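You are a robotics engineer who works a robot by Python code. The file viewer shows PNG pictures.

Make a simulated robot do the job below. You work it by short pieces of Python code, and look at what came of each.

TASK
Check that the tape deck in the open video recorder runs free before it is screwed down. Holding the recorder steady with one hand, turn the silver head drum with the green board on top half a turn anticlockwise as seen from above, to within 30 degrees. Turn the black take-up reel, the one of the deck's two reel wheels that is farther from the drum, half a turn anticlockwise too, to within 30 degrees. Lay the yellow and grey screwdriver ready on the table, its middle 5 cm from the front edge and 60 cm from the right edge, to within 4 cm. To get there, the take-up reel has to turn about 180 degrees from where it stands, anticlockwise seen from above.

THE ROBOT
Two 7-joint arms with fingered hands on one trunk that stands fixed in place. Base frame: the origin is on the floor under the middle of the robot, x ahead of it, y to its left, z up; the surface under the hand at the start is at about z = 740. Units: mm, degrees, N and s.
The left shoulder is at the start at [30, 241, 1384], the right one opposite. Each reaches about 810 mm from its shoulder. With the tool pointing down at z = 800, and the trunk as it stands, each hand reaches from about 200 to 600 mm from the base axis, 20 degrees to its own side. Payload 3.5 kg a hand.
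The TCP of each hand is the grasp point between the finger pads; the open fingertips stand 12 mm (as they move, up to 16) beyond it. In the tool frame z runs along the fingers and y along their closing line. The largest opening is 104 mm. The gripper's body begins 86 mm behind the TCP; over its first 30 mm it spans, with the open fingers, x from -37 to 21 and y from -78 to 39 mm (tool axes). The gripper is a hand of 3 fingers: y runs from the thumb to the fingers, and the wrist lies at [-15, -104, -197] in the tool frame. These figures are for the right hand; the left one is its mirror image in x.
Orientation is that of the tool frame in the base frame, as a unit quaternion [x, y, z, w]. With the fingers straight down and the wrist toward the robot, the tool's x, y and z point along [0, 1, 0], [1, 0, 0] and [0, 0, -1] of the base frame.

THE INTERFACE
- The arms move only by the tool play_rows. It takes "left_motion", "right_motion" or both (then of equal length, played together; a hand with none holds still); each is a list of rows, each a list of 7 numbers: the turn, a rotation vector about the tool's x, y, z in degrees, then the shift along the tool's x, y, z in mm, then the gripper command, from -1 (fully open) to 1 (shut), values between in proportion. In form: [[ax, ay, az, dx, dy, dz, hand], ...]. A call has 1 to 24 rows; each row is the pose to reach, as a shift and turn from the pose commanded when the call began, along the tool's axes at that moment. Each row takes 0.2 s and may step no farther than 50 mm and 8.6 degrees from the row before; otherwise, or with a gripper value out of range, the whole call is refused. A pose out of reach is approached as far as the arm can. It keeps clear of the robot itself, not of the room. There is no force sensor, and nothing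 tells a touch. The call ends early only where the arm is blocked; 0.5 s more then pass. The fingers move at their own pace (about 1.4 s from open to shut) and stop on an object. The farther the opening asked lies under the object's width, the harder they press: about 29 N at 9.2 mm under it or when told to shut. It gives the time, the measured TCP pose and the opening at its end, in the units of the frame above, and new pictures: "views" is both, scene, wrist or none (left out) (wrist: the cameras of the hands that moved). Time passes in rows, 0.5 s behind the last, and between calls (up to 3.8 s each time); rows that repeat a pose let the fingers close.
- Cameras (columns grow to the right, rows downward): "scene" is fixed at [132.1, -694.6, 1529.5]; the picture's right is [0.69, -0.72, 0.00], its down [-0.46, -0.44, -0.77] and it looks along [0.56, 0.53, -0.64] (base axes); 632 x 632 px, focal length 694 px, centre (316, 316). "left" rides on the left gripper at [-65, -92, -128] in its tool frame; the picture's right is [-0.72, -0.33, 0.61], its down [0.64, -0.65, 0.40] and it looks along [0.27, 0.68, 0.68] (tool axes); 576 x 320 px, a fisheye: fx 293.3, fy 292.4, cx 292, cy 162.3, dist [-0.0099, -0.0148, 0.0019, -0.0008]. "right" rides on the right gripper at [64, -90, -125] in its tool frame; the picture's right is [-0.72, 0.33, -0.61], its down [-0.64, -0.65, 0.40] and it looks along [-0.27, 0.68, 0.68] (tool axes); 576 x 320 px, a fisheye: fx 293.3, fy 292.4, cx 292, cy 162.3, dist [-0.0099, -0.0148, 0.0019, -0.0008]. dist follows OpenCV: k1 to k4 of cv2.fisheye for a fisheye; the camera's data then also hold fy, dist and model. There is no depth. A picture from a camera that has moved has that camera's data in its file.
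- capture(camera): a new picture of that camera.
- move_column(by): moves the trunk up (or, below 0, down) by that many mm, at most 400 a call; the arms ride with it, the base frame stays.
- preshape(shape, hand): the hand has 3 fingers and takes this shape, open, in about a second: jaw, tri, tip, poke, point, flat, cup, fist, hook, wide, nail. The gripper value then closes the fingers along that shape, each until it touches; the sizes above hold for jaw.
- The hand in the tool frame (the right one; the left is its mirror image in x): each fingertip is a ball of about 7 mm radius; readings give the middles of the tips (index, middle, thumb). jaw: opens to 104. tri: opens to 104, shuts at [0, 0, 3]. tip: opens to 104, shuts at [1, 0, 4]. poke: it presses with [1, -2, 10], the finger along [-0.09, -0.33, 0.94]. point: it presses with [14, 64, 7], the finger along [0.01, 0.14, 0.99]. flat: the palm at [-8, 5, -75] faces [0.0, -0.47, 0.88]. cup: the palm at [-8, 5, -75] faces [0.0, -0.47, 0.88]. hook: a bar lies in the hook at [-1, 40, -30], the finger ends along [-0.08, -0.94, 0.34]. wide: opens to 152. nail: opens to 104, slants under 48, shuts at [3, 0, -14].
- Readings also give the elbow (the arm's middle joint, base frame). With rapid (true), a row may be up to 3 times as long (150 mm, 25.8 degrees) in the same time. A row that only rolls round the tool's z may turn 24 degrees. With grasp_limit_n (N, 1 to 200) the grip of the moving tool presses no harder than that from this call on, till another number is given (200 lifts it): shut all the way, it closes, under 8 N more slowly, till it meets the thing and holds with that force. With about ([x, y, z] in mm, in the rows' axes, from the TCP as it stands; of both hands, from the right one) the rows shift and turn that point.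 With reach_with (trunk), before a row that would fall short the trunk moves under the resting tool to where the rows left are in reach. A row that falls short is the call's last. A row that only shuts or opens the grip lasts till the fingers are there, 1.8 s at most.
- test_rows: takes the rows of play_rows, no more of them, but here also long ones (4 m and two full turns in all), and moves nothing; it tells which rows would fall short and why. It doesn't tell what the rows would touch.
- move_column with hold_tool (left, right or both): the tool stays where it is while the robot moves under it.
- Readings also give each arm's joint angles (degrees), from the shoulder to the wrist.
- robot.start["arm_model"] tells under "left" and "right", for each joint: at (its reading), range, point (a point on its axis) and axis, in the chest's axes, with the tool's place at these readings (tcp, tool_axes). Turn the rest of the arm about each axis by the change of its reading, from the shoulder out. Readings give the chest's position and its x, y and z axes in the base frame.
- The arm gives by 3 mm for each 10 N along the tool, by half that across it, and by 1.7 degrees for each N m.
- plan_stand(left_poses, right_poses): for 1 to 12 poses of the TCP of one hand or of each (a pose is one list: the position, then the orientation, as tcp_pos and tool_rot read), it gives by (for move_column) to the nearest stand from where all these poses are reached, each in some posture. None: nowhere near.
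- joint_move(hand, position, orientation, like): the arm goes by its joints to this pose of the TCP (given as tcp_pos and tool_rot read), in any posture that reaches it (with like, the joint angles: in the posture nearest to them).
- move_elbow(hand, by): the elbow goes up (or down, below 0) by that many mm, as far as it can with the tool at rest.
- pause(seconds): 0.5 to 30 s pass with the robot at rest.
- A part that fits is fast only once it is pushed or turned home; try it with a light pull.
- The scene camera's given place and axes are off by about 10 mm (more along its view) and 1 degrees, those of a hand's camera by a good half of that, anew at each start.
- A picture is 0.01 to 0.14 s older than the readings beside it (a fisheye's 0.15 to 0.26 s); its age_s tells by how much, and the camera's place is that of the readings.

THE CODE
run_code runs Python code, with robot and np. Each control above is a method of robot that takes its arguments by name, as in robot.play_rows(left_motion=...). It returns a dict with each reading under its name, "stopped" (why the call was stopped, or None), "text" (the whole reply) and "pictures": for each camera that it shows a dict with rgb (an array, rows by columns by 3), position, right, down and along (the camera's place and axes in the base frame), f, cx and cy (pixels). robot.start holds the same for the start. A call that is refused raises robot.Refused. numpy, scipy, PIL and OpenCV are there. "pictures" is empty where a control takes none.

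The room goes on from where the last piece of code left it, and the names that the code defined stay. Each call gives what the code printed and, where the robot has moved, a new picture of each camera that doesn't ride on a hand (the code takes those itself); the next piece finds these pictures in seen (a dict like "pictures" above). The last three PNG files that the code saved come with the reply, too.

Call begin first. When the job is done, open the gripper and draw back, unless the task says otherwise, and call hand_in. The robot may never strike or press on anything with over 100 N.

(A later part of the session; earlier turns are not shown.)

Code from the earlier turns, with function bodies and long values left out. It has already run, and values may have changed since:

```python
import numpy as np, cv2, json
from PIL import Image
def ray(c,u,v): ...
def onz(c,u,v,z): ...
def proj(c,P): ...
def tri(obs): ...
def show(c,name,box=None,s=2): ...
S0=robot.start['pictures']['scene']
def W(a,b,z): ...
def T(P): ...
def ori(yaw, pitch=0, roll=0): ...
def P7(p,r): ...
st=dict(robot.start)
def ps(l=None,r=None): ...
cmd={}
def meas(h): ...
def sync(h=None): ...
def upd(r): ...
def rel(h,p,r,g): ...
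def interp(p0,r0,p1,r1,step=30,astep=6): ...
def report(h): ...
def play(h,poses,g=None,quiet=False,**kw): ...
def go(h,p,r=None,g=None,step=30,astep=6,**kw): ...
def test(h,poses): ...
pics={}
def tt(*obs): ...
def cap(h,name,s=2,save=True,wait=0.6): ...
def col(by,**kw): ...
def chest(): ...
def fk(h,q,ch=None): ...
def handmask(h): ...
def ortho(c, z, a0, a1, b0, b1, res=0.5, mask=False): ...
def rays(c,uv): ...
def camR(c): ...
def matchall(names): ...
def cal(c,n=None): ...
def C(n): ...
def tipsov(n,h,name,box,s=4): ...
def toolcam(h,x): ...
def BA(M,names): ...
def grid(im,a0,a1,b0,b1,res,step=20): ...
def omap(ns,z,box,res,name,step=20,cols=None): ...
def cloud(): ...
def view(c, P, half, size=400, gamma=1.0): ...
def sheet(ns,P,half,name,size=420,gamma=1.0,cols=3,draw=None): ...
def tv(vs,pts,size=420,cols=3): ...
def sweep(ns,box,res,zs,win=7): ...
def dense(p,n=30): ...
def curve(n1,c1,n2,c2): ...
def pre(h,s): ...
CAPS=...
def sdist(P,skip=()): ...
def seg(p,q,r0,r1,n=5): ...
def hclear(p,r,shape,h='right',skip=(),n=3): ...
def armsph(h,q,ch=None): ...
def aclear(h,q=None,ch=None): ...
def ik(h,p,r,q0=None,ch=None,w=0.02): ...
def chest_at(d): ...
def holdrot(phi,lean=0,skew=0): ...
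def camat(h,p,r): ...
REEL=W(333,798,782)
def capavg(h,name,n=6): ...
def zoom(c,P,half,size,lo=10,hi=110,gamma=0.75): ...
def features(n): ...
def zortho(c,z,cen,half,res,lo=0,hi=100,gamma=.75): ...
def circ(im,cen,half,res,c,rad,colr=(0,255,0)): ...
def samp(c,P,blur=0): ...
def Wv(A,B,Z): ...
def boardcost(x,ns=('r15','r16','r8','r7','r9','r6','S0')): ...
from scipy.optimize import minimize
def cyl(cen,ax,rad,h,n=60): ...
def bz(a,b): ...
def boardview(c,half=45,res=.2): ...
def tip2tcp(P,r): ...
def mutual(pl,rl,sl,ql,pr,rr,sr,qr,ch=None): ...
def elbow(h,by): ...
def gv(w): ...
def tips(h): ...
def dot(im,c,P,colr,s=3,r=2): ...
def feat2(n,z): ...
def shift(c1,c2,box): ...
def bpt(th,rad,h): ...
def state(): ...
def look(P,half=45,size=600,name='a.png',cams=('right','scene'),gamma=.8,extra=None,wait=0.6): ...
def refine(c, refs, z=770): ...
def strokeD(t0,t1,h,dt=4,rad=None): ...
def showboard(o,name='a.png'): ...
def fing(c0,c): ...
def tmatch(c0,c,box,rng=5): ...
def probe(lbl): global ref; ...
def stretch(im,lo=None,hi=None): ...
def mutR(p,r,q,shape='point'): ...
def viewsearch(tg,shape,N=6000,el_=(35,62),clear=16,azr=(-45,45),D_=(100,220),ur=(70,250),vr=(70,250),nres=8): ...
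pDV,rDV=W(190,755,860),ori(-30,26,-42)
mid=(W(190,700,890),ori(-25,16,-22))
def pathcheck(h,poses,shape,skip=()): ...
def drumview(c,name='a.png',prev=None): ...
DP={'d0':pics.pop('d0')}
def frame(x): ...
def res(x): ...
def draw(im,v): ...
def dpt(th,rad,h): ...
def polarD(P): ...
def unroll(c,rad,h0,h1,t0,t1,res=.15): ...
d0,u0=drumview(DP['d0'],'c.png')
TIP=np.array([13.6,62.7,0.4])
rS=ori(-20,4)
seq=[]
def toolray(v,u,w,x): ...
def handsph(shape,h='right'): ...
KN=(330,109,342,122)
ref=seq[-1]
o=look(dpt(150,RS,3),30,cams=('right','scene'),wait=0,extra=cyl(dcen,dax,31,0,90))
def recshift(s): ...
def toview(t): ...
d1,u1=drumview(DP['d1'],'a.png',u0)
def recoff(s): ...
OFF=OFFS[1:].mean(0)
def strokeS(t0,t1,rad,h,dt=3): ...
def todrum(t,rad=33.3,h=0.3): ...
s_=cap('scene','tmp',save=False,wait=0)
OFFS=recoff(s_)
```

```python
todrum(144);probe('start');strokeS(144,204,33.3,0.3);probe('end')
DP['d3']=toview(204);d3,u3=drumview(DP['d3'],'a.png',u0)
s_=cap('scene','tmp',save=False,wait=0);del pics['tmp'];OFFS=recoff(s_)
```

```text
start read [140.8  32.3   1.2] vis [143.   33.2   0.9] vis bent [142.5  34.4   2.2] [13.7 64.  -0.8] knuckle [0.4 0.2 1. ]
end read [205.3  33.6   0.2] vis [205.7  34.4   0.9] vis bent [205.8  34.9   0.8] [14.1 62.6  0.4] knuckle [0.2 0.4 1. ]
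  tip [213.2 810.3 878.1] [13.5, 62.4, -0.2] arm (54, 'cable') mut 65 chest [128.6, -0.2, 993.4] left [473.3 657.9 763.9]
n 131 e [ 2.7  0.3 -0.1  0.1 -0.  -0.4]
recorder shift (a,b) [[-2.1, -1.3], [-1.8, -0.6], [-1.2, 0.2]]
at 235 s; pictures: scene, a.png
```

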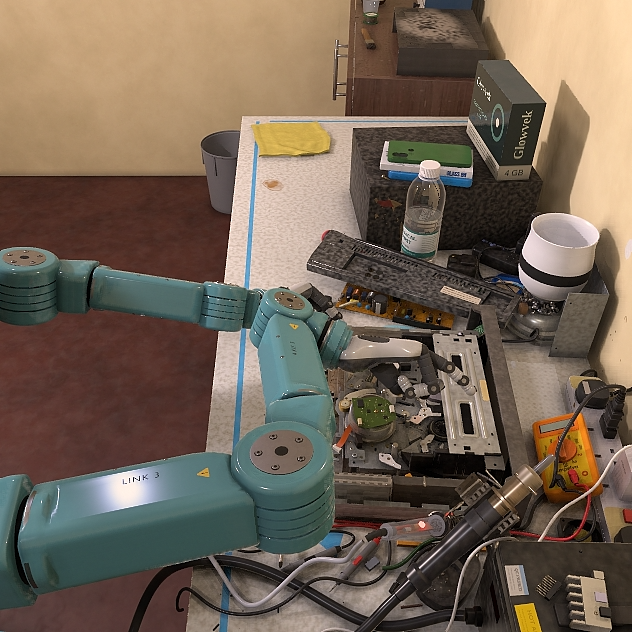

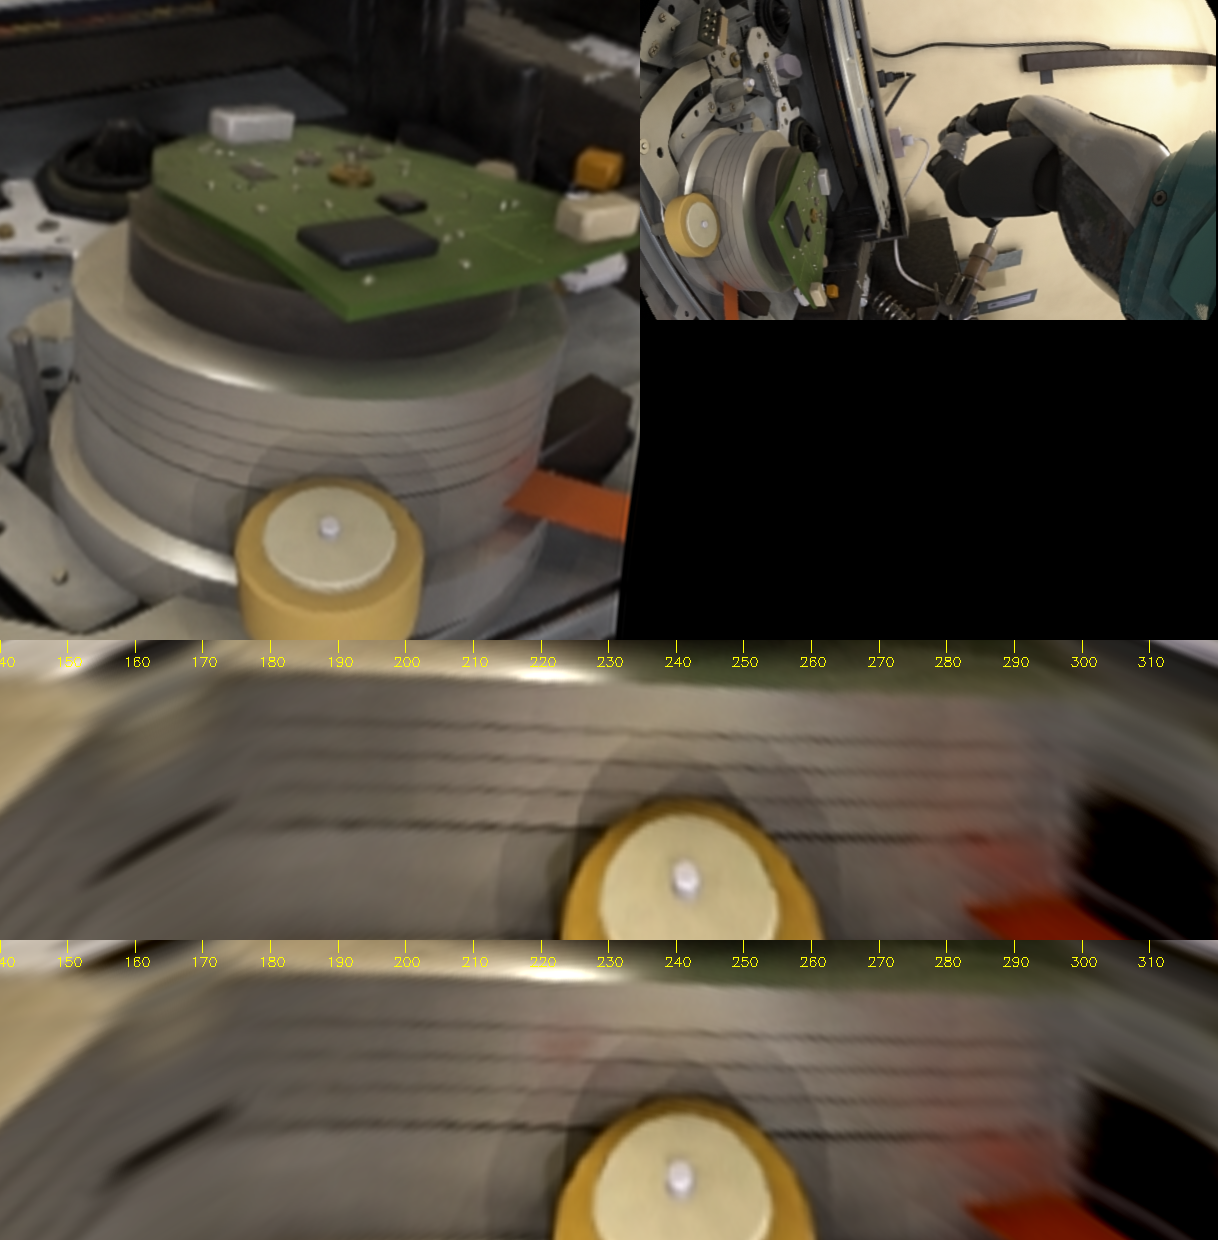

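```python
box=(260,400,690,830)
H,Q=sweep(['r6','r7','r8','r10','r11','r13','r14','r15','r16','l2','l3','r5'],box,0.5,np.arange(765,815,1.),win=9)
im=cv2.applyColorMap(np.clip((H-765)/50*255,0,255).astype(np.uint8),cv2.COLORMAP_TURBO)[...,::-1].copy();im[Q<0.3]=0
im=cv2.resize(im,None,fx=2.5,fy=2.5,interpolation=cv2.INTER_NEAREST);im=grid(im,*box,.2,10)
for i,z in enumerate(range(765,816,5)):
    cc=cv2.applyColorMap(np.array([[min(255,int((z-765)/50*255))]],np.uint8),cv2.COLORMAP_TURBO)[0,0,::-1].tolist();cv2.rectangle(im,(100+i*50,675),(150+i*50,700),cc,-1);cv2.putText(im,str(z),(105+i*50,693),0,.5,(255,255,255),1)
Image.fromarray(np.hstack([im,grid(ortho(C('r8'),790,*box,.2),*box,.2,10)])).save('a.png')
vq=sheet(['r10','r14','r8','l2','S0','r16'],W(312,722,790),42,'b.png',gamma=0.7)
```

```text
at 235 s; pictures: a.png, b.png
```

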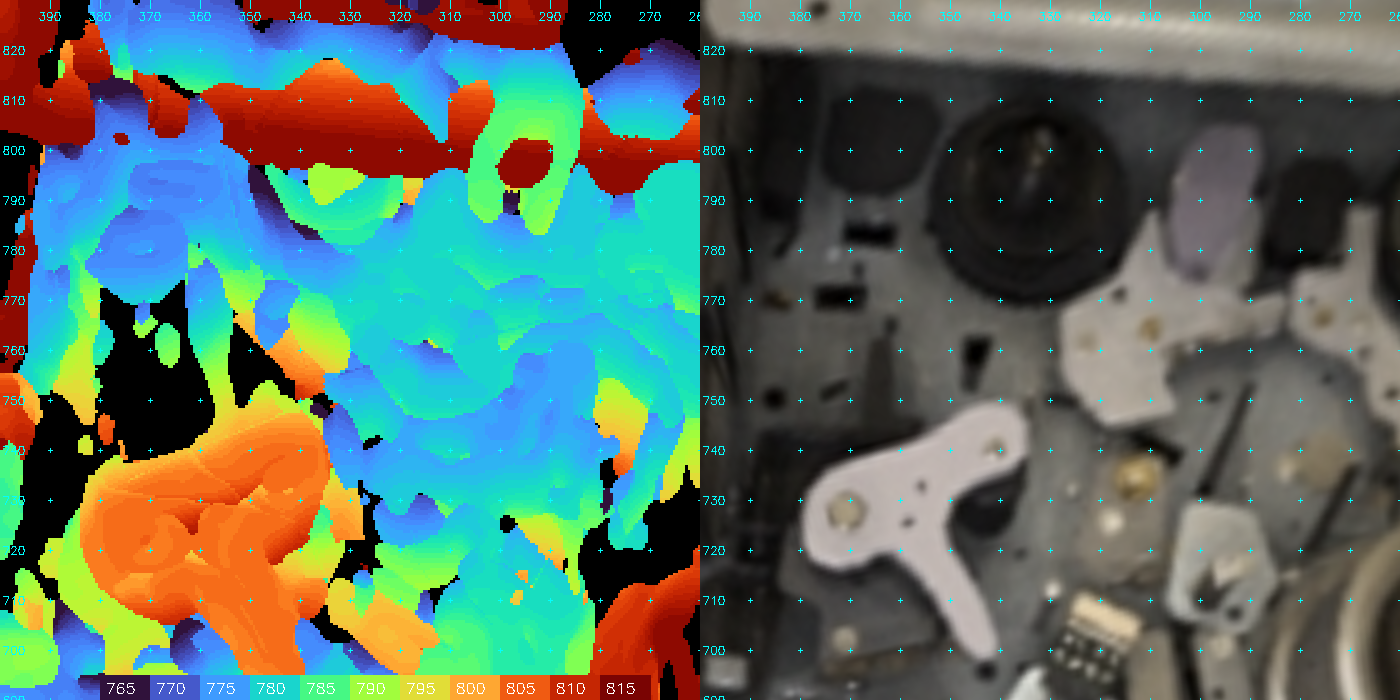

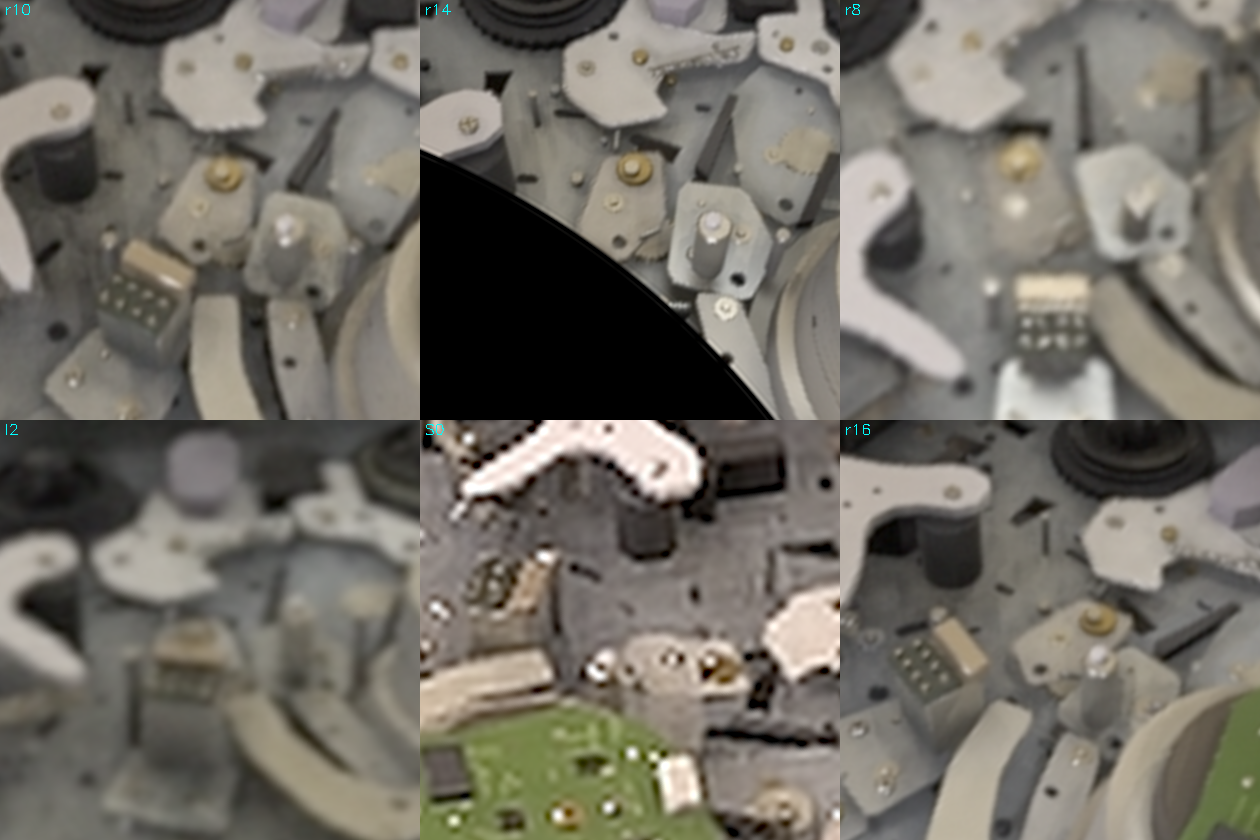

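```python
print('post',tv(vq,[(288,226),(713,221),(1142,192),(602,662),(1100,657)]),'arm end',tv(vq,[(61,111),(468,125),(880,189),(659,467),(953,493)]))
def disc(a,b,rad,z,st_=2.):
    A,B=np.meshgrid(np.arange(-rad,rad+.1,st_),np.arange(-rad,rad+.1,st_));m=A**2+B**2<=rad**2+1
    return np.c_[A[m]+a,B[m]+b,np.full(m.sum(),float(z))]
def rect(a0,a1,b0,b1,z,st_=2.):
    A,B=np.meshgrid(np.arange(a0,a1+.1,st_),np.arange(b0,b1+.1,st_));return np.c_[A.ravel(),B.ravel(),np.full(A.size,float(z))]
OB={}
OB['arm']=np.vstack([disc(*(np.array([372,721])*(1-t)+np.array([344,734])*t),9-1.5*t,z) for t in np.linspace(0,1,8) for z in(806.5,800)]+[disc(*(np.array([360,718])*(1-t)+np.array([345,695])*t),5,806.5) for t in np.linspace(0,1,8)])
OB['ahead']=rect(311,333,688,712,802);OB['post']=disc(296,712,4,802)
pl=np.vstack([rect(150,400,794,860,821.5,3),rect(150,400,794,794,817),rect(150,400,794,794,813)]);pl[:,1]+=.074*(pl[:,0]-333);OB['plate']=pl
bd=disc(244,694,31,0);bd[:,2]=bz(bd[:,0],bd[:,1])+2;OB['drum']=np.vstack([bd,disc(246,719,7,819),disc(263,666,3,823),disc(249,691,32,811)])
OB['purple']=rect(289,305,783,812,791);OB['roller']=disc(270,657,9,803);OB['lcas']=rect(386,410,735,800,822)
from scipy.spatial import cKDTree
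TR={k:cKDTree(v) for k,v in OB.items()}
def fine(p,r,off):
    S=handsph('point');S=np.vstack([S,(S[10:-1]+S[11:])[np.linalg.norm(S[10:-1,:3]-S[11:,:3],axis=1)<20]/2]);P=T(p+r.apply(S[:,:3])-off)
    return sorted([(round(float((t.query(P)[0]-S[:,3]).min()),1),k) for k,t in TR.items()])
RC=W(333,799,782);OFF=OFFS[:2].mean(0)*[1,1,0];print(T(OFF))
def rpt(th,rad,h): return RC+W(-rad*np.cos(np.radians(th)),rad*np.sin(np.radians(th)),h)
out=[]
for yaw in range(-45,11,5):
  for pitch in range(-6,19,3):
    for roll in range(-20,21,5):
        r=ori(yaw,pitch,roll);w=min(fine(tip2tcp(rpt(t,14.5,3.5),r),r,0)[0] for t in(235,270,305));out.append((w,yaw,pitch,roll))
out.sort(reverse=True)
for o_ in out[:25]:
    r=ori(*o_[1:]);p=tip2tcp(rpt(235,14.5,3.5)+OFF,r);q,e=ik('right',p,r);print(o_,round(e,1),'mut',mutR(p,r,q),aclear('right',q)[0],q)
```

```text
post (array([296.3, 713.8, 798.8]), [0.2, 0.5, 0.5, 0.6, 0.2]) arm end (array([342.4, 734. , 803.9]), [0.2, 0.3, 0.3, 0.3, 0.2])
[-1.9 -1.   0. ]
((7.4, 'plate'), 0, 0, -20) 0.0 mut 55 (39, 'cable') [107.9  42.1 -86.2  79.6  50.  -72.9  36.1]
((7.3, 'post'), -5, 3, -20) 0.0 mut 43 (39, 'cable') [107.7  41.4 -87.8  81.8  45.6 -75.1  45. ]
((7.2, 'plate'), 10, -3, -20) 0.0 mut 83 (35, 'cable') [107.5  43.7 -83.8  76.5  56.5 -68.3  20.4]
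((7.1, 'plate'), -5, 0, -20) 0.0 mut 40 (40, 'cable') [107.8  39.8 -86.1  78.4  48.4 -76.7  40.9]
((7.0, 'plate'), 5, -3, -20) 0.0 mut 68 (39, 'cable') [107.8  42.1 -84.3  76.5  54.3 -71.6  26.5]
((6.7, 'plate'), 10, -6, -20) 0.0 mut 80 (39, 'cable') [107.5  41.4 -81.9  72.6  58.2 -71.4  16.6]
((6.7, 'plate'), 0, -3, -20) 0.0 mut 53 (41, 'cable') [107.9  40.2 -84.5  75.8  52.4 -75.1  32. ]
((6.5, 'plate'), -5, 3, -15) 0.0 mut 51 (34, 'cable') [106.8  43.5 -85.8  82.   48.5 -71.9  44.8]
((6.4, 'plate'), -5, -3, -20) 0.0 mut 38 (43, 'cable') [107.9  38.  -84.5  74.6  50.8 -78.5  37. ]
((6.4, 'drum'), 10, 0, -20) 0.0 mut 86 (32, 'cable') [107.5  45.9 -85.8  80.1  54.4 -65.2  24.4]
((6.4, 'drum'), 5, 0, -20) 0.0 mut 71 (35, 'cable') [107.8  44.1 -86.2  80.1  52.  -69.   30.6]
((6.3, 'plate'), 5, -6, -20) 0.0 mut 66 (42, 'cable') [107.8  39.8 -82.5  72.4  56.1 -74.3  22.6]
((6.3, 'plate'), -10, 3, -15) 0.0 mut 36 (37, 'cable') [106.7  41.2 -85.6  81.   46.8 -76.   49.7]
((6.1, 'plate'), 10, 0, -15) 0.0 mut 94 (28, 'cable') [105.9  46.7 -82.5  78.1  58.7 -63.6  21.8]
((6.0, 'plate'), 5, 0, -15) 0.0 mut 79 (30, 'cable') [106.4  45.4 -83.4  78.9  55.8 -66.8  28.9]
((6.0, 'plate'), 0, -6, -20) 0.0 mut 51 (43, 'cable') [108.   38.  -82.8  71.7  54.4 -77.3  28. ]
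((5.9, 'plate'), 0, 0, -15) 0.0 mut 64 (34, 'cable') [106.7  43.8 -83.9  79.   53.3 -70.3  35.1]
((5.7, 'plate'), -5, 0, -15) 0.0 mut 49 (38, 'cable') [106.9  41.8 -84.   78.6  51.3 -73.9  40.8]
((5.6, 'arm'), -10, -3, -20) 0.0 mut 24 (46, 'cable') [107.9  35.6 -84.3  72.7  49.5 -81.9  41.4]
((5.5, 'plate'), -5, -6, -20) 0.0 mut 37 (46, 'cable') [108.1  35.9 -82.8  70.3  52.8 -80.4  33. ]
((5.5, 'plate'), -10, 0, -15) 0.0 mut 34 (38, 'cable') [106.9  39.6 -83.9  77.5  49.5 -77.6  45.8]
((5.4, 'plate'), 10, -3, -15) 0.0 mut 91 (30, 'cable') [105.9  44.5 -80.4  74.5  60.4 -67.1  18.1]
((5.4, 'drum'), -10, 6, -10) 0.0 mut 47 (29, 'cable') [105.6  44.9 -85.8  84.8  46.1 -70.7  53.9]
((5.2, 'plate'), 5, -3, -15) 0.0 mut 77 (33, 'cable') [106.4  43.3 -81.4  75.1  57.9 -69.9  25. ]
((5.1, 'plate'), 0, 3, -10) 0.0 mut 76 (27, 'cable') [105.5  47.2 -83.6  81.8  54.3 -64.7  37.9]
at 235 s; pictures: none, as the robot has not moved
```

```python
go('right',W(215,770,890),ori(-20,18,-30),step=12,astep=4,quiet=True)
elbow('right',30);state()
VS=viewsearch(REEL+OFF,'point',N=15000,el_=(52,66),clear=25,azr=(-30,30),D_=(140,220),ur=(60,250),vr=(70,260))
```

```text
None []
right T [214.  770.1 888.2] err(T) [0. 0. 0.] aerr 0.0 open 96.3 q [ 125.2   46.8 -103.4   94.3   37.9  -91.1   61.8] elbowT [ -55.1  572.  1035.6]
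[(91, 'cable'), (159, 'drum')]
  tip [250.6 820.8 901.3] [13.5, 62.4, -0.2] arm (91, 'cable') mut 83 chest [128.2, -0.1, 995.2] left [473.1 658.7 763.4]
0 140 [289.9 889.2 855.5] [-13.2  26.9 -25.8] [ 76.  224.5] az -6 el 52 [(35, 'panel'), (45, 'plateL')] (66, 'cable') mut 113 [ 115.4   34.6 -103.9   57.3   30.7  -56.5   59.6]
1 141 [260.7 889.4 846.3] [-23.8  22.6 -21.8] [ 60.2 199.1] az -9 el 58 [(28, 'panel'), (39, 'plateL')] (66, 'cable') mut 126 [ 115.2   34.4 -102.1   54.7   36.   -63.2   59.7]
2 141 [259.2 871.8 858.4] [-26.2  16.3 -36.9] [ 71.8 168.1] az 14 el 54 [(33, 'panel'), (42, 'plateL')] (109, 'cable') mut 92 [ 115.    20.4 -104.2   36.7   38.9  -73.7   46.5]
3 142 [222.3 841.4 833.2] [-61.   31.3  -2.5] [ 70.4 233.9] az 4 el 52 [(26, 'panel'), (31, 'plateR')] (54, 'cable') mut 76 [ 112.3   36.5 -101.2   69.6   27.1  -92.    98.4]
4 142 [258.2 880.9 849. ] [-24.   18.9 -27.8] [ 68.4 178.4] az -1 el 56 [(28, 'panel'), (38, 'plateL')] (79, 'cable') mut 116 [ 115.7   30.1 -102.7   49.8   38.5  -68.3   53.6]
5 142 [222.4 816.3 840.7] [-67.7  27.  -14.8] [ 75.6 213.5] az 29 el 54 [(27, 'panel'), (35, 'plateR')] (92, 'drum') mut 50 [ 113.1   22.7 -101.9   48.7   35.7 -101.5   88.4]
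6 143 [309.6 890.4 863.4] [ -1.1  14.4 -40.9] [ 75.6 186.3] az 1 el 52 [(35, 'panel'), (45, 'plateL')] (99, 'cable') mut 107 [ 115.5   23.5 -103.9   39.6   41.3  -53.9   30.6]
7 143 [272.6 876.  851.3] [-32.5  28.7 -18.7] [ 89.9 255. ] az 12 el 53 [(34, 'panel'), (44, 'plateL')] (72, 'cable') mut 93 [ 114.6   31.2 -103.2   56.1   29.9  -71.    72.8]
at 237 s; pictures: scene
```

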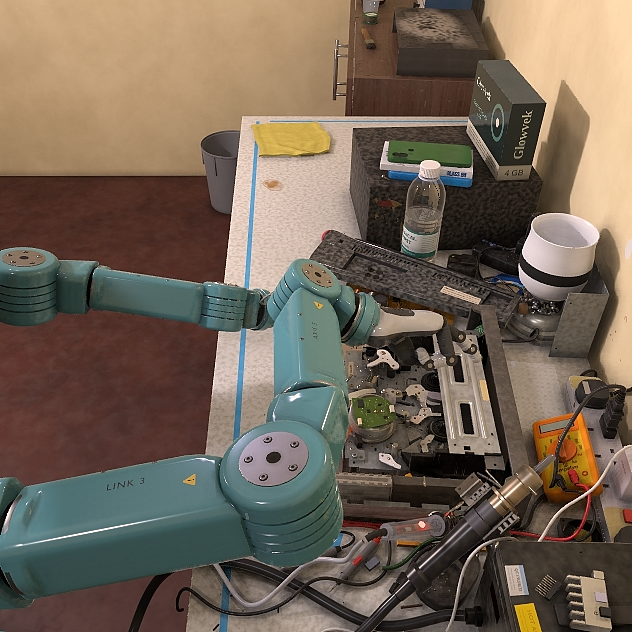

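```python
curve('r13',[(497,168),(515,163),(514,200),(510,260),(506,320),(505,360)],'S0',[(1240,800),(1248,778),(1225,772),(1195,785),(1160,820),(1135,865),(1120,910),(1112,945),(1112,965)])
for i in(0,2,4,6): print(i,T(VS[i][1]+VS[i][2].apply(TIP)))
```

```text
[ 237.  1029.7  847.6] [0.1, 0.1]
[ 233.4 1026.9  858.4] [0.2, 0.2]
[232.2 991.1 852.2] [0.1, 0.1]
[217.1 967.1 834. ] [0.1, 0.1]
[197.8 950.  812.8] [0.1, 0.1]
[181.7 941.2 797.1] [0.1, 0.1]
0 [331.1 932.8 878.3]
2 [289.5 927.6 867.9]
4 [291.2 934.1 863. ]
6 [360.5 928.8 870. ]
at 237 s; pictures: none, as the robot has not moved
```

```python
CAPS['lead']=([(237,1030,848),(233,1027,858),(232,991,852),(217,967,834),(198,950,813)],5)
pRV,rRV=W(275,884,856),ori(-18,21,-27);midR=(W(280,790,890),ori(-10,12,-24))
cc=camat('right',pRV,rRV);print(T(cc['position']),proj(cc,REEL+OFF),np.linalg.norm(cc['position']-REEL))
w=pathcheck('right',interp(*cmd['right'],*midR)+interp(*midR,pRV,rRV),'point')
t=test('right',[midR,(pRV,rRV)]);print(t)
def polarimg(c,z,r0,r1,cen_=None,dr=.1,dt=.3):
    cen_=RC if cen_ is None else cen_
    Tt,Rr=np.meshgrid(np.radians(np.arange(0,360,dt)),np.arange(r0,r1,dr))
    a0,b0=T(cen_)[:2];return samp(c,Wv(a0-Rr*np.cos(Tt),b0+Rr*np.sin(Tt),np.full_like(Tt,z)))
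def reelcap(name):
    c=capavg('right','tmp',8);del pics['tmp'];d=refine(c,['r6','r7','r8','r10','r11','r12','r13','r14','r15','r16','l5'],778);d['avg']=c['avg'];print('n',d['n'],'e',d['e'],round(d['med'],2));RP[name]=d;return d
RP={}
if t.startswith('every row') and w[0]>20:
    go('right',*midR,step=15,astep=4,quiet=True);go('right',pRV,rRV,step=12,astep=4);state()
    d=reelcap('k0')
    Image.fromarray(np.hstack([zoom(d,REEL,24,700,0,100)['rgb'],zortho(d,790,(333,799),12,24/700)[:700,:700]])).save('a.png')
```

```text
[326.5 713.2 904.2] [[ 72.5 199.1]] 148.87722622568543
hand (35, 'panel') arm (76, 'cable') mut 75 ikerr 0.0 [ 116.    31.9 -102.3   52.7   37.   -62.8   52.9]
every row is in reach
right fingertips at the last pose, as now bent (base frame): [[882.0, -439.0, 874.0], [800.0, -406.0, 906.0], [849.0, -412.0, 884.0]]
right T [273.7 885.6 857.2] err(T) [-1.3  1.6  1.2] aerr 0.2 open 96.3 q [ 116.3   32.1 -101.3   52.6   36.8  -63.    52. ] elbowT [  27.7  559.6 1001.5]
  tip [311.8 933.9 873.9] [13.5, 62.4, -0.2] arm (75, 'cable') mut 117 chest [129.2, 0.5, 993.4] left [473.1 658.7 763.4]
n 214 e [ 2.5  0.1  0.2  0.2 -0.1 -0.3] 0.31
at 245 s; pictures: scene, a.png
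```

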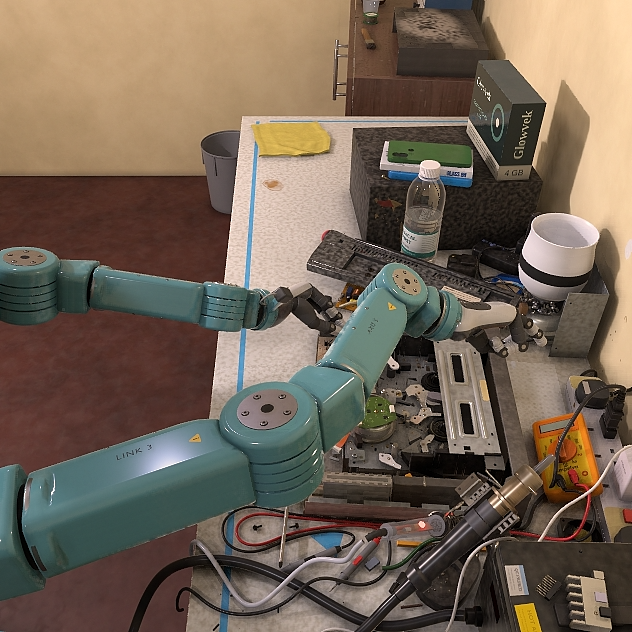

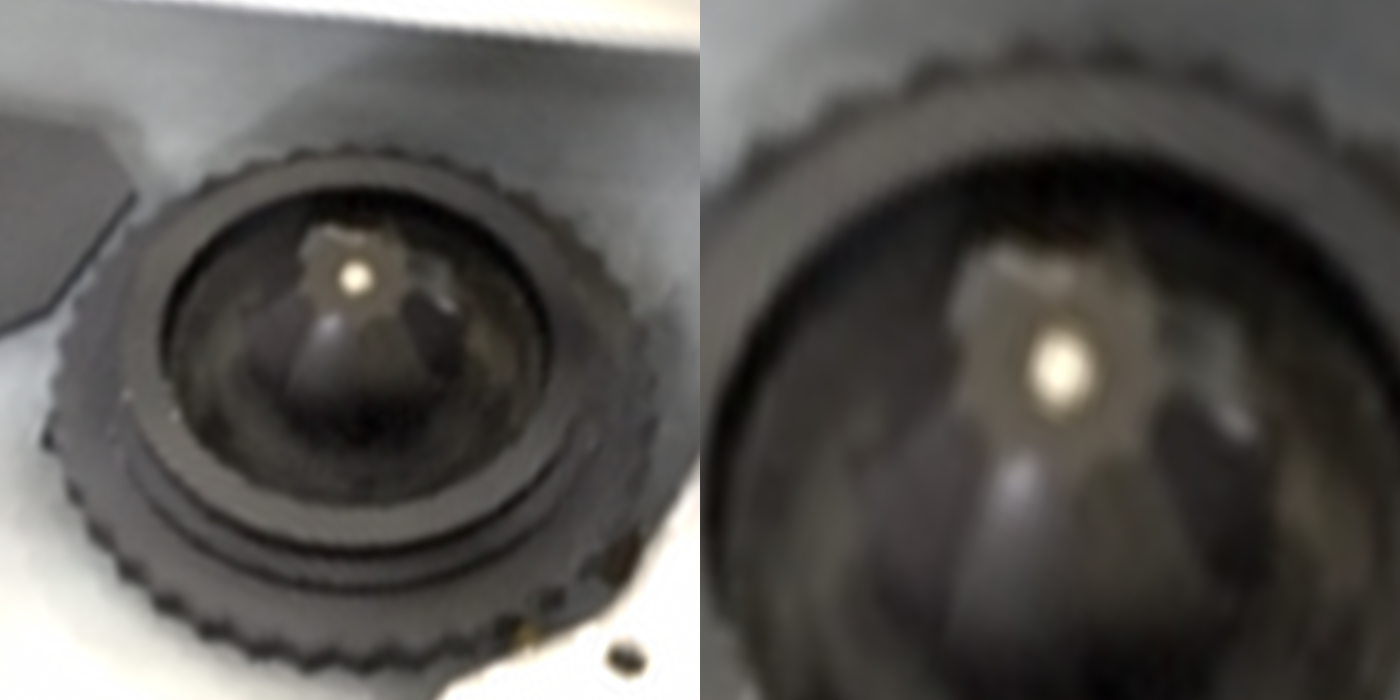

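```python
def fitreel(c,z=782):
    # centre of the ring's inner edge in this view, on plane z
    best=None
    def sc(x):
        t=np.radians(np.arange(0,360,3));f=lambda rad:samp(c,Wv(x[0]-rad*np.cos(t),x[1]+rad*np.sin(t),np.full_like(t,z))[None])[0].mean(1)
        return -(f(x[2]+.7)-f(x[2]-.7)).mean()
    s=minimize(sc,[333,799,13.2],method='Nelder-Mead',options=dict(initial_simplex=[[333,799,13.2],[334,799,13.2],[333,800,13.2],[333,799,13.7]]));return s.x
rows=[]
for n,c in(('k0',RP['k0']),('r11',C('r11')),('r12',C('r12')),('r13',C('r13'))):
    x=fitreel(c);print(n,np.round(x,2).tolist());cc_=W(x[0],x[1],782)
    a=polarimg(c,777,16,23,cc_);b=polarimg(c,782,13,16.5,cc_);h=polarimg(c,790,1,7,cc_)
    hp=lambda a:a-cv2.GaussianBlur(a,(0,0),sigmaX=45,sigmaY=.1)
    im=np.vstack([np.clip(128+hp(a)*12,0,255),np.clip(128+hp(b)*20,0,255),np.clip(128+hp(h)*12,0,255)]).astype(np.uint8)
    for t in range(0,360,30): cv2.putText(im,str(t),(int(t/.3),12),0,.45,(255,255,0),1)
    rows+= [im,np.zeros((6,1200,3),np.uint8)]
Image.fromarray(np.vstack(rows)).save('a.png')
```

```text
k0 [332.64, 798.95, 13.51]
r11 [332.73, 799.3, 13.45]
r12 [332.5, 799.0, 13.51]
r13 [332.34, 798.93, 13.4]
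at 245 s; pictures: a.png
```

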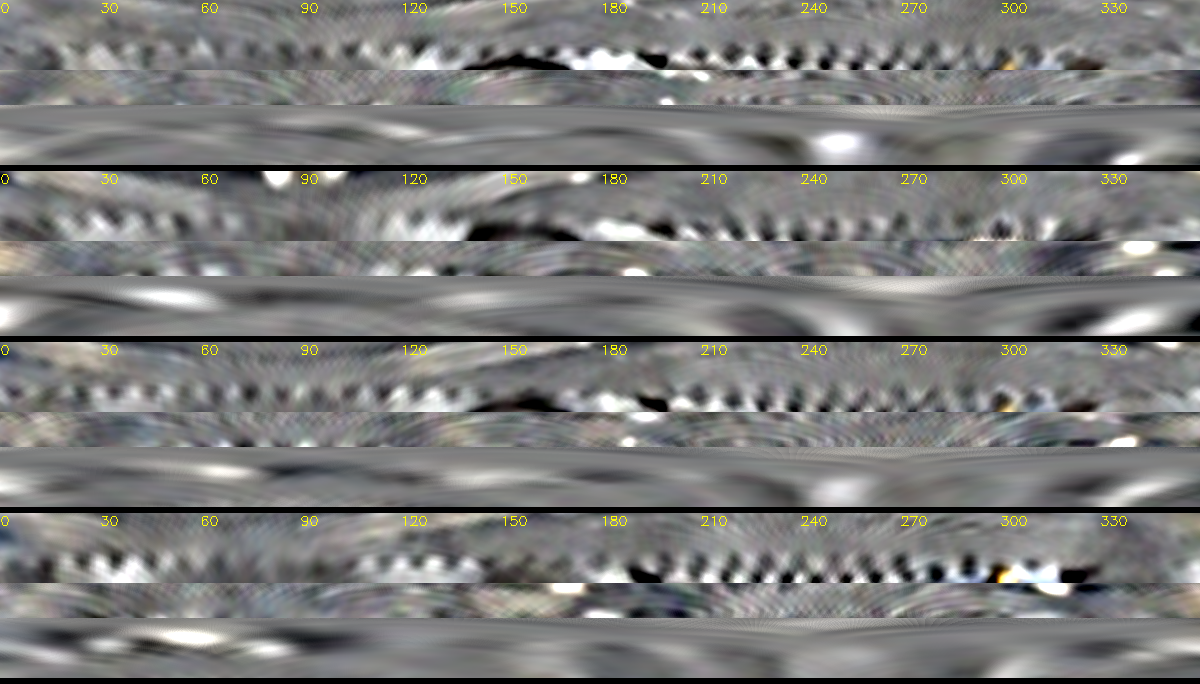

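```python
RC=W(332.6,799,782);rR=ori(0,0,-18);RR=14.6
def rp(t,rad,h,back=0): return tip2tcp(rpt(t,rad,h)+OFF+W(0,-back,0),rR)
def polarR(P):
    d=T(P-RC);return np.degrees(np.arctan2(d[1],-d[0]))%360,np.hypot(d[0],d[1]),d[2]
def appr(t): return [(rp(t,RR,70,25),rR),(rp(t,RR,30,10),rR),(rp(t,RR,12,2),rR)]
for t in(238,270,305):
    A=appr(t);path=interp(*A[0],*A[1],4)+interp(*A[1],*A[2],4)+interp(*A[2],rp(t,RR,3),rR,3);print(t,min(fine(p,r,OFF)[0] for p,r in path))
pathcheck('right',interp(*cmd['right'],*midR)+interp(*midR,*appr(240)[0]),'point')
def toreel(t):
    A=appr(t);go('right',*midR,step=15,astep=4,quiet=True);go('right',*A[0],step=15,astep=4,quiet=True);go('right',*A[1],step=8,quiet=True)
    return A
A=toreel(240);state()
RREF=['r5','r6','r7','r8','r9','r10','r11','r13','r14','r15','r16','l5']
def probeR(lbl):
    global ref
    c=cap('right','tmp',save=False);del pics['tmp'];seq.append(c)
    if ref is None: ref=c
    p,r=meas('right');d=refine(c,RREF,778);t=np.array(st['right_fingertips'][0])
    print(lbl,'read',np.array(polarR(p+r.apply(TIP)-OFF)),'vis',np.array(polarR(d['tool'][0]+d['tool'][1].apply(TIP))),t,'kn',np.array(tmatch(ref,c,KN)),'n',d['n'],fine(*d['tool'],0)[:2]);return d
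ref=None;seq=[];print('want',np.array(polarR(rpt(240,RR,30)+W(0,-10,0))));d=probeR('30')
o=look(REEL+[0,0,15],40,size=440,cams=('right','left','scene'),wait=0,gamma=.55,extra=cyl(RC+OFF,np.array([0,0,1.]),16,0,36))
```

```text
238 (7.5, 'plate')
270 (9.1, 'plate')
305 (5.9, 'plate')
hand (36, 'plateL') arm (76, 'cable') mut 72 ikerr 0.0 [122.1  43.6 -95.4  85.1  60.9 -75.6  39.1]
  tip [337.1 776.5 813.5] [13.5, 62.4, -0.2] arm (70, 'cable') mut 61 chest [127.1, 0.3, 995.2] left [473.1 658.8 763.3]
want [252.1  23.8  30. ]
30 read [253.1  22.4  31.3] vis [251.6  22.7  31.5] [13.5 62.4 -0.2] kn [0. 0. 1.] n 427 [(10.1, 'plate'), (27.8, 'arm')]
at 251 s; pictures: scene, a.png
```

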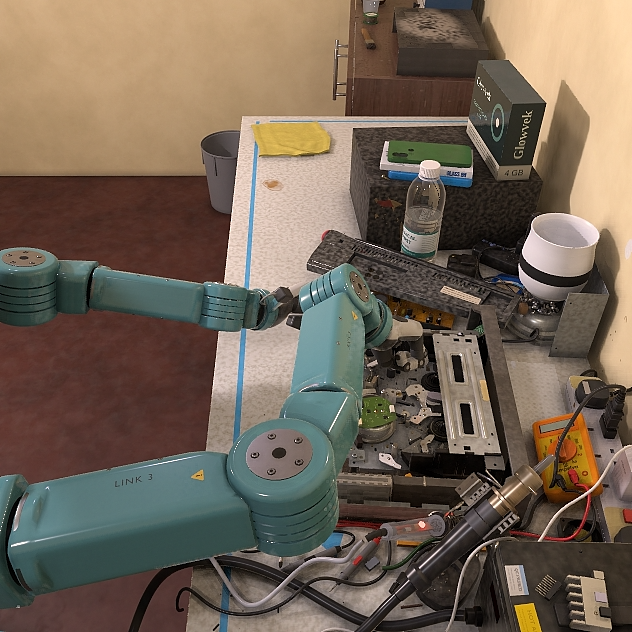

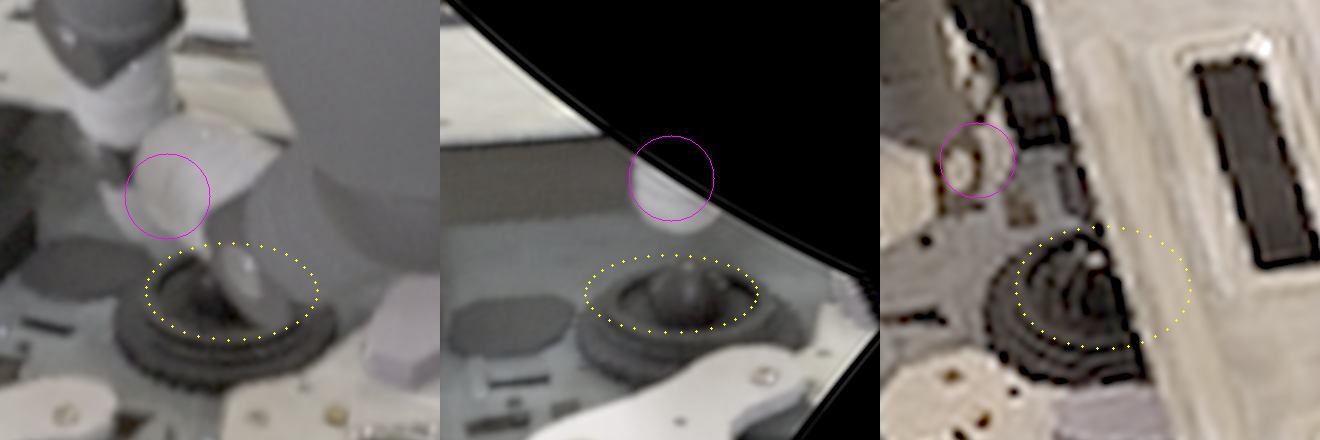

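```python
go('right',*A[2],step=4,quiet=True);ref=None;d=probeR(12)
for h in(8,6,4.5,3):
    go('right',rp(240,RR,h),step=2,quiet=True);d=probeR(h)
o=look(REEL+[0,0,5],30,size=440,cams=('right','left','scene'),wait=0,gamma=.55)
```

```text
12 read [242.   14.9  12.6] vis [243.3  16.2  13.9] [13.5 62.4 -0.2] kn [0. 0. 1.] n 265 [(7.1, 'plate'), (16.8, 'arm')]
8 read [239.2  14.1  10.8] vis [236.6  14.2   9.8] [13.5 62.4 -0.2] kn [0. 0. 1.] n 241 [(5.6, 'plate'), (15.5, 'arm')]
6 read [239.6  14.5   8.1] vis [237.1  14.4   8.1] [13.5 62.4 -0.2] kn [ 0.5 -0.9  0.9] n 203 [(6.3, 'plate'), (14.5, 'arm')]
4.5 read [234.6  13.5   7. ] vis [235.6  14.7   6.6] [13.5 62.4 -0.2] kn [ 0.6 -1.   0.9] n 151 [(7.0, 'plate'), (13.6, 'arm')]
3 read [235.8  14.2   5.7] vis [235.8  14.8   4.4] [13.5 62.4 -0.2] kn [ 0.6 -1.1  0.9] n 179 [(7.9, 'plate'), (12.8, 'arm')]
at 258 s; pictures: scene, a.png
```

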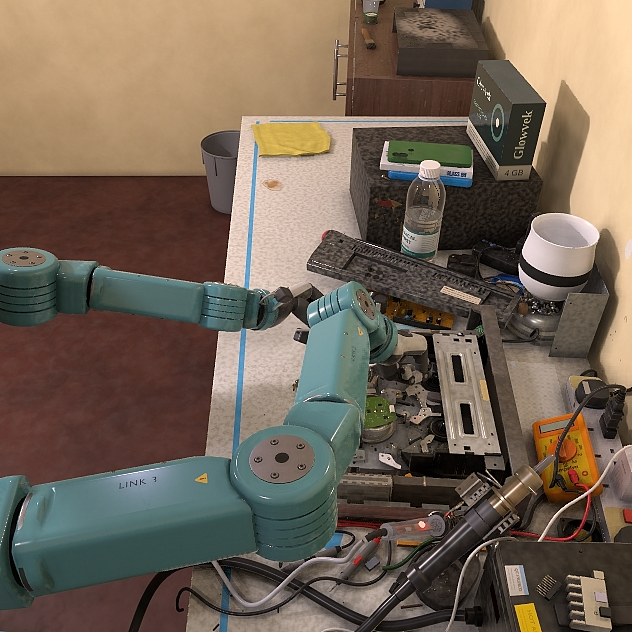

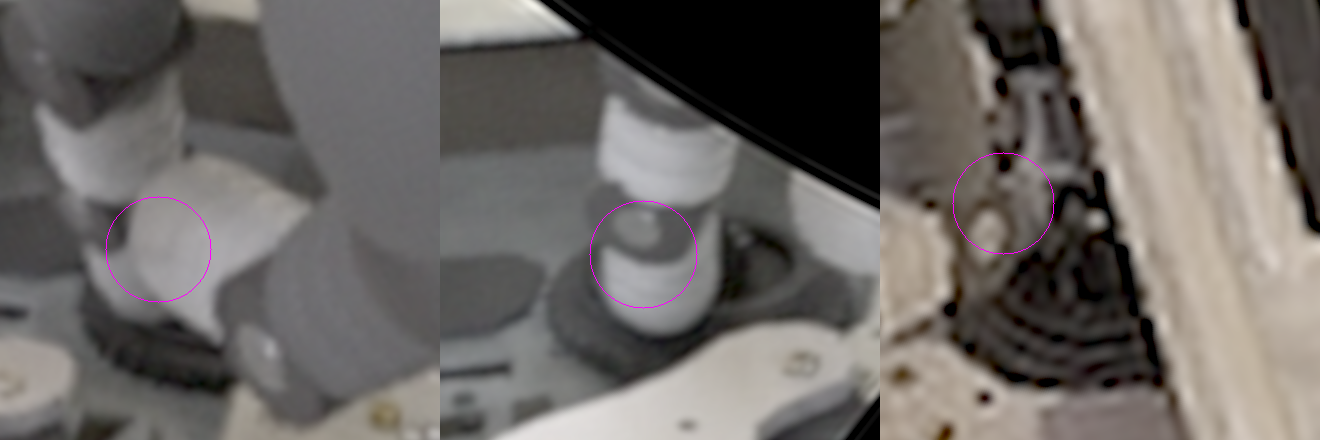

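```python
for h in(2,1,0):
    go('right',rp(240,RR,h),step=2,quiet=True);d=probeR(h)
    if st['right_fingertips'][0]!=[13.5,62.4,-0.2]: break
o=look(REEL+[0,0,5],30,size=440,cams=('right','left','scene'),wait=0,gamma=.55)
```

```text
2 read [239.5  15.4   4.1] vis [235.5  14.8   3.2] [13.5 62.4 -0.2] kn [ 0.8 -1.1  0.9] n 180 [(8.3, 'plate'), (12.4, 'arm')]
1 read [239.3  14.4   2.2] vis [238.6  14.7   2.8] [13.5 62.4 -0.2] kn [ 0.5 -1.   0.9] n 177 [(8.7, 'plate'), (12.8, 'arm')]
0 read [237.   13.7   2.4] vis [237.8  15.1   2.4] [13.  62.8  0.5] kn [ 0.8 -1.   0.8] n 156 [(9.2, 'plate'), (12.3, 'arm')]
at 261 s; pictures: scene, a.png
```

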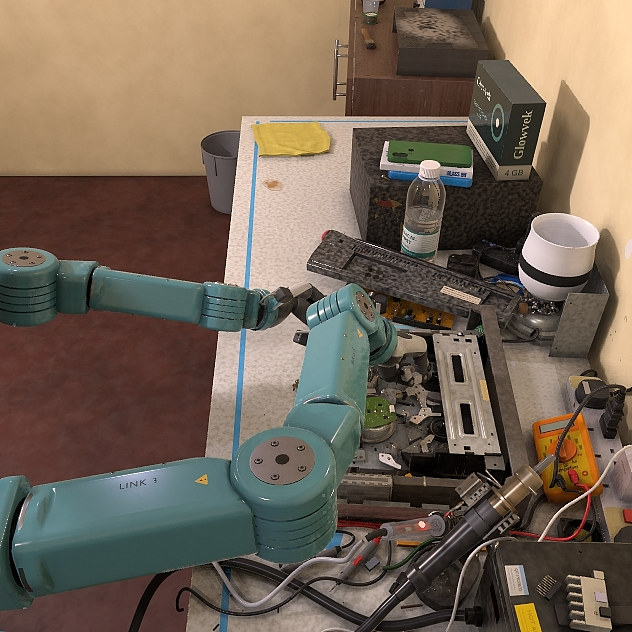

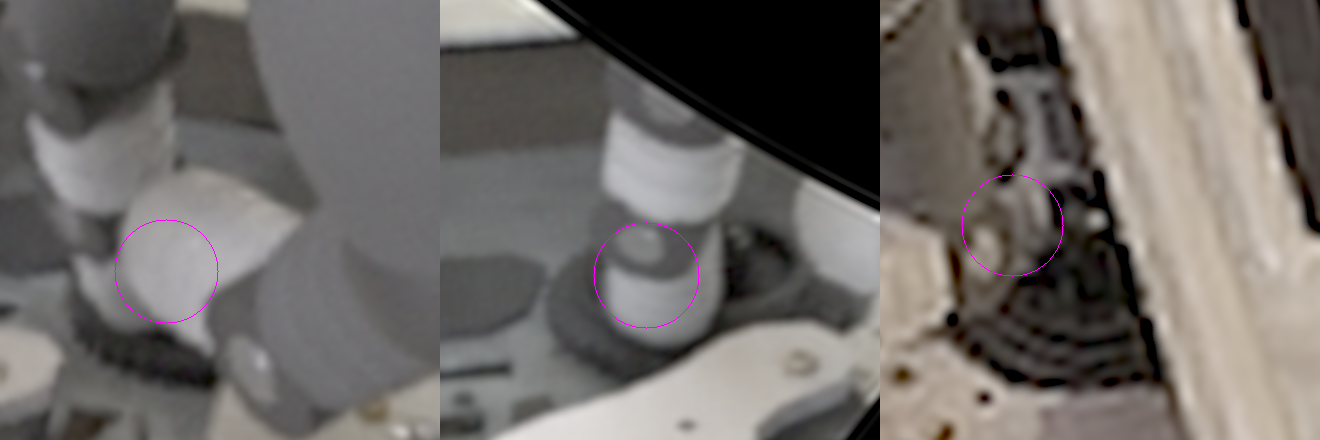

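```python
def teeth(c,t0=200,t1=275,z=776):
    Tt,Rr=np.meshgrid(np.radians(np.arange(t0,t1,.5)),np.arange(19.5,22.6,.25));a0,b0=T(RC)[:2]
    g=samp(c,Wv(a0-Rr*np.cos(Tt),b0+Rr*np.sin(Tt),np.full_like(Tt,z))).mean(2);g=np.log(g+10)
    g=g-cv2.GaussianBlur(g,(0,0),sigmaX=10,sigmaY=.1);w=np.hanning(g.shape[1])
    F=(g*w*np.exp(1j*36*Tt)).sum()/w.sum()/g.shape[0];return np.degrees(np.angle(F))/36%10,abs(F)
log=[]
def track(t,h=0.5):
    go('right',rp(t,RR,h),step=1.2,quiet=True);c=capavg('right','tmp',2);del pics['tmp'];d=refine(c,RREF,778);d['avg']=c['avg']
    v=polarR(d['tool'][0]+d['tool'][1].apply(TIP));ph=teeth(d);log.append((t,v,ph,d))
    print(t,'vis',np.array(v),'teeth %.1f amp %.3f'%ph,st['right_fingertips'][0],fine(*d['tool'],0)[0])
print('k0',teeth(RP['k0']),teeth(C('r12')),teeth(C('r11')))
for t in range(240,265,3): track(t)
Image.fromarray(np.vstack([stretch(polarimg(l[3],776,17,25,dt=.15)[:,int(180/.15):int(320/.15)],10,90) for l in log])).save('a.png')
```

```text
k0 (np.float64(2.7226478374144123), np.float64(0.06413511436819774)) (np.float64(3.1625760687628004), np.float64(0.06547559434940912)) (np.float64(2.582851490658246), np.float64(0.08124833376631155))
240 vis [238.4  15.    2.6] teeth 1.0 amp 0.005 [14.1, 61.6, 0.8] (9.0, 'plate')
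243 vis [237.5  15.1   2. ] teeth 5.9 amp 0.002 [13.9, 63.8, 0.2] (9.3, 'plate')
246 vis [242.2  14.4   2.8] teeth 4.4 amp 0.010 [14.2, 63.0, -0.3] (8.8, 'plate')
249 vis [245.   14.3   2.8] teeth 6.6 amp 0.009 [13.9, 62.4, -0.5] (9.0, 'plate')
252 vis [248.7  14.4   2.6] teeth 5.1 amp 0.014 [13.9, 62.4, -0.5] (9.4, 'plate')
255 vis [249.7  14.4   2.8] teeth 5.1 amp 0.013 [13.0, 61.9, 0.2] (9.4, 'plate')
258 vis [253.2  15.    2.8] teeth 1.8 amp 0.012 [15.0, 63.7, -1.1] (10.2, 'plate')
261 vis [258.1  14.7   3. ] teeth 7.3 amp 0.010 [13.9, 63.2, 1.0] (10.0, 'plate')
264 vis [257.9  15.    3.2] teeth 5.4 amp 0.016 [14.1, 63.9, -0.3] (10.1, 'plate')
at 277 s; pictures: scene, a.png
```

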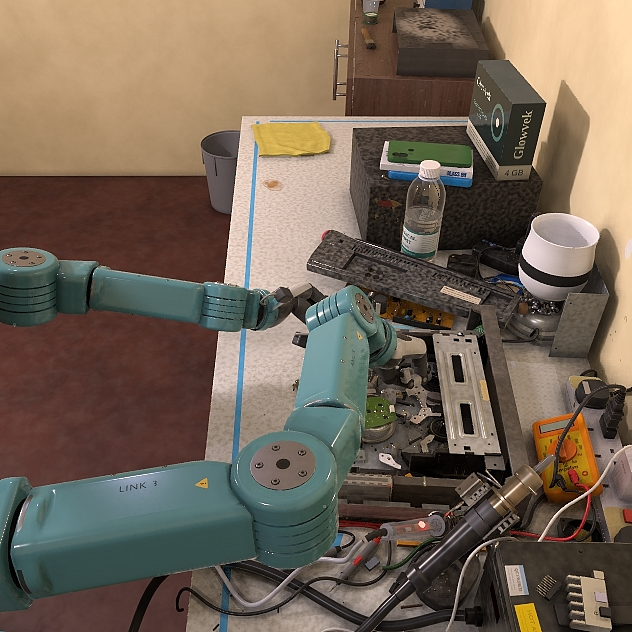

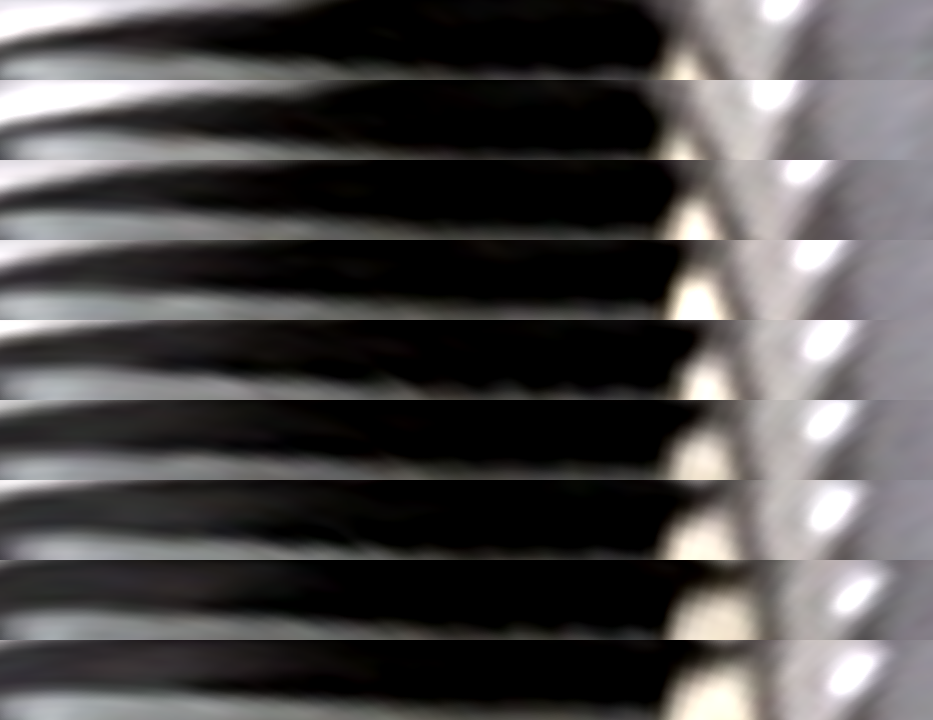

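```python
def fromreel(t):
    A=appr(t);go('right',rp(t,RR,7),step=2,quiet=True);go('right',*A[2],step=4,quiet=True);go('right',*A[1],step=8,quiet=True);go('right',*A[0],step=12,quiet=True)
    go('right',*midR,step=15,astep=4,quiet=True);go('right',pRV,rRV,step=12,astep=4,quiet=True);state()
def hubs(keys,name='a.png',cols=3,size=440):
    ims=[]
    for k in keys:
        d=RP[k];x=fitreel(d);d['c']=x
        im=zoom(d,W(x[0],x[1],785),12,size,0,80,.8)['rgb'].copy();cv2.putText(im,k,(4,16),0,.6,(255,255,0),1);ims.append(im)
    while len(ims)%cols: ims.append(np.zeros_like(ims[0]))
    Image.fromarray(np.vstack([np.hstack(ims[i:i+cols]) for i in range(0,len(ims),cols)])).save(name)
def teethc(d):
    global RC
    x=fitreel(d);old=RC;RC=W(x[0],x[1],782);r=teeth(d,200,290),teeth(d,20,130);RC=old;return np.round(r,2).tolist()
fromreel(264);d=reelcap('k1');hubs(['k0','k1'],cols=2,size=640)
for k in RP: print(k,teethc(RP[k]))
```

```text
tip [312.6 933.  873.7] [13.0, 62.7, 0.0] arm (77, 'cable') mut 115 chest [127.2, 0.3, 995.0] left [472.7 658.2 762.7]
n 213 e [ 2.4 -1.  -0.8  0.2  0.  -0.4] 0.34
k0 [[2.65, 0.06], [0.66, 0.02]]
k1 [[0.61, 0.06], [8.49, 0.02]]
at 288 s; pictures: scene, a.png
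```

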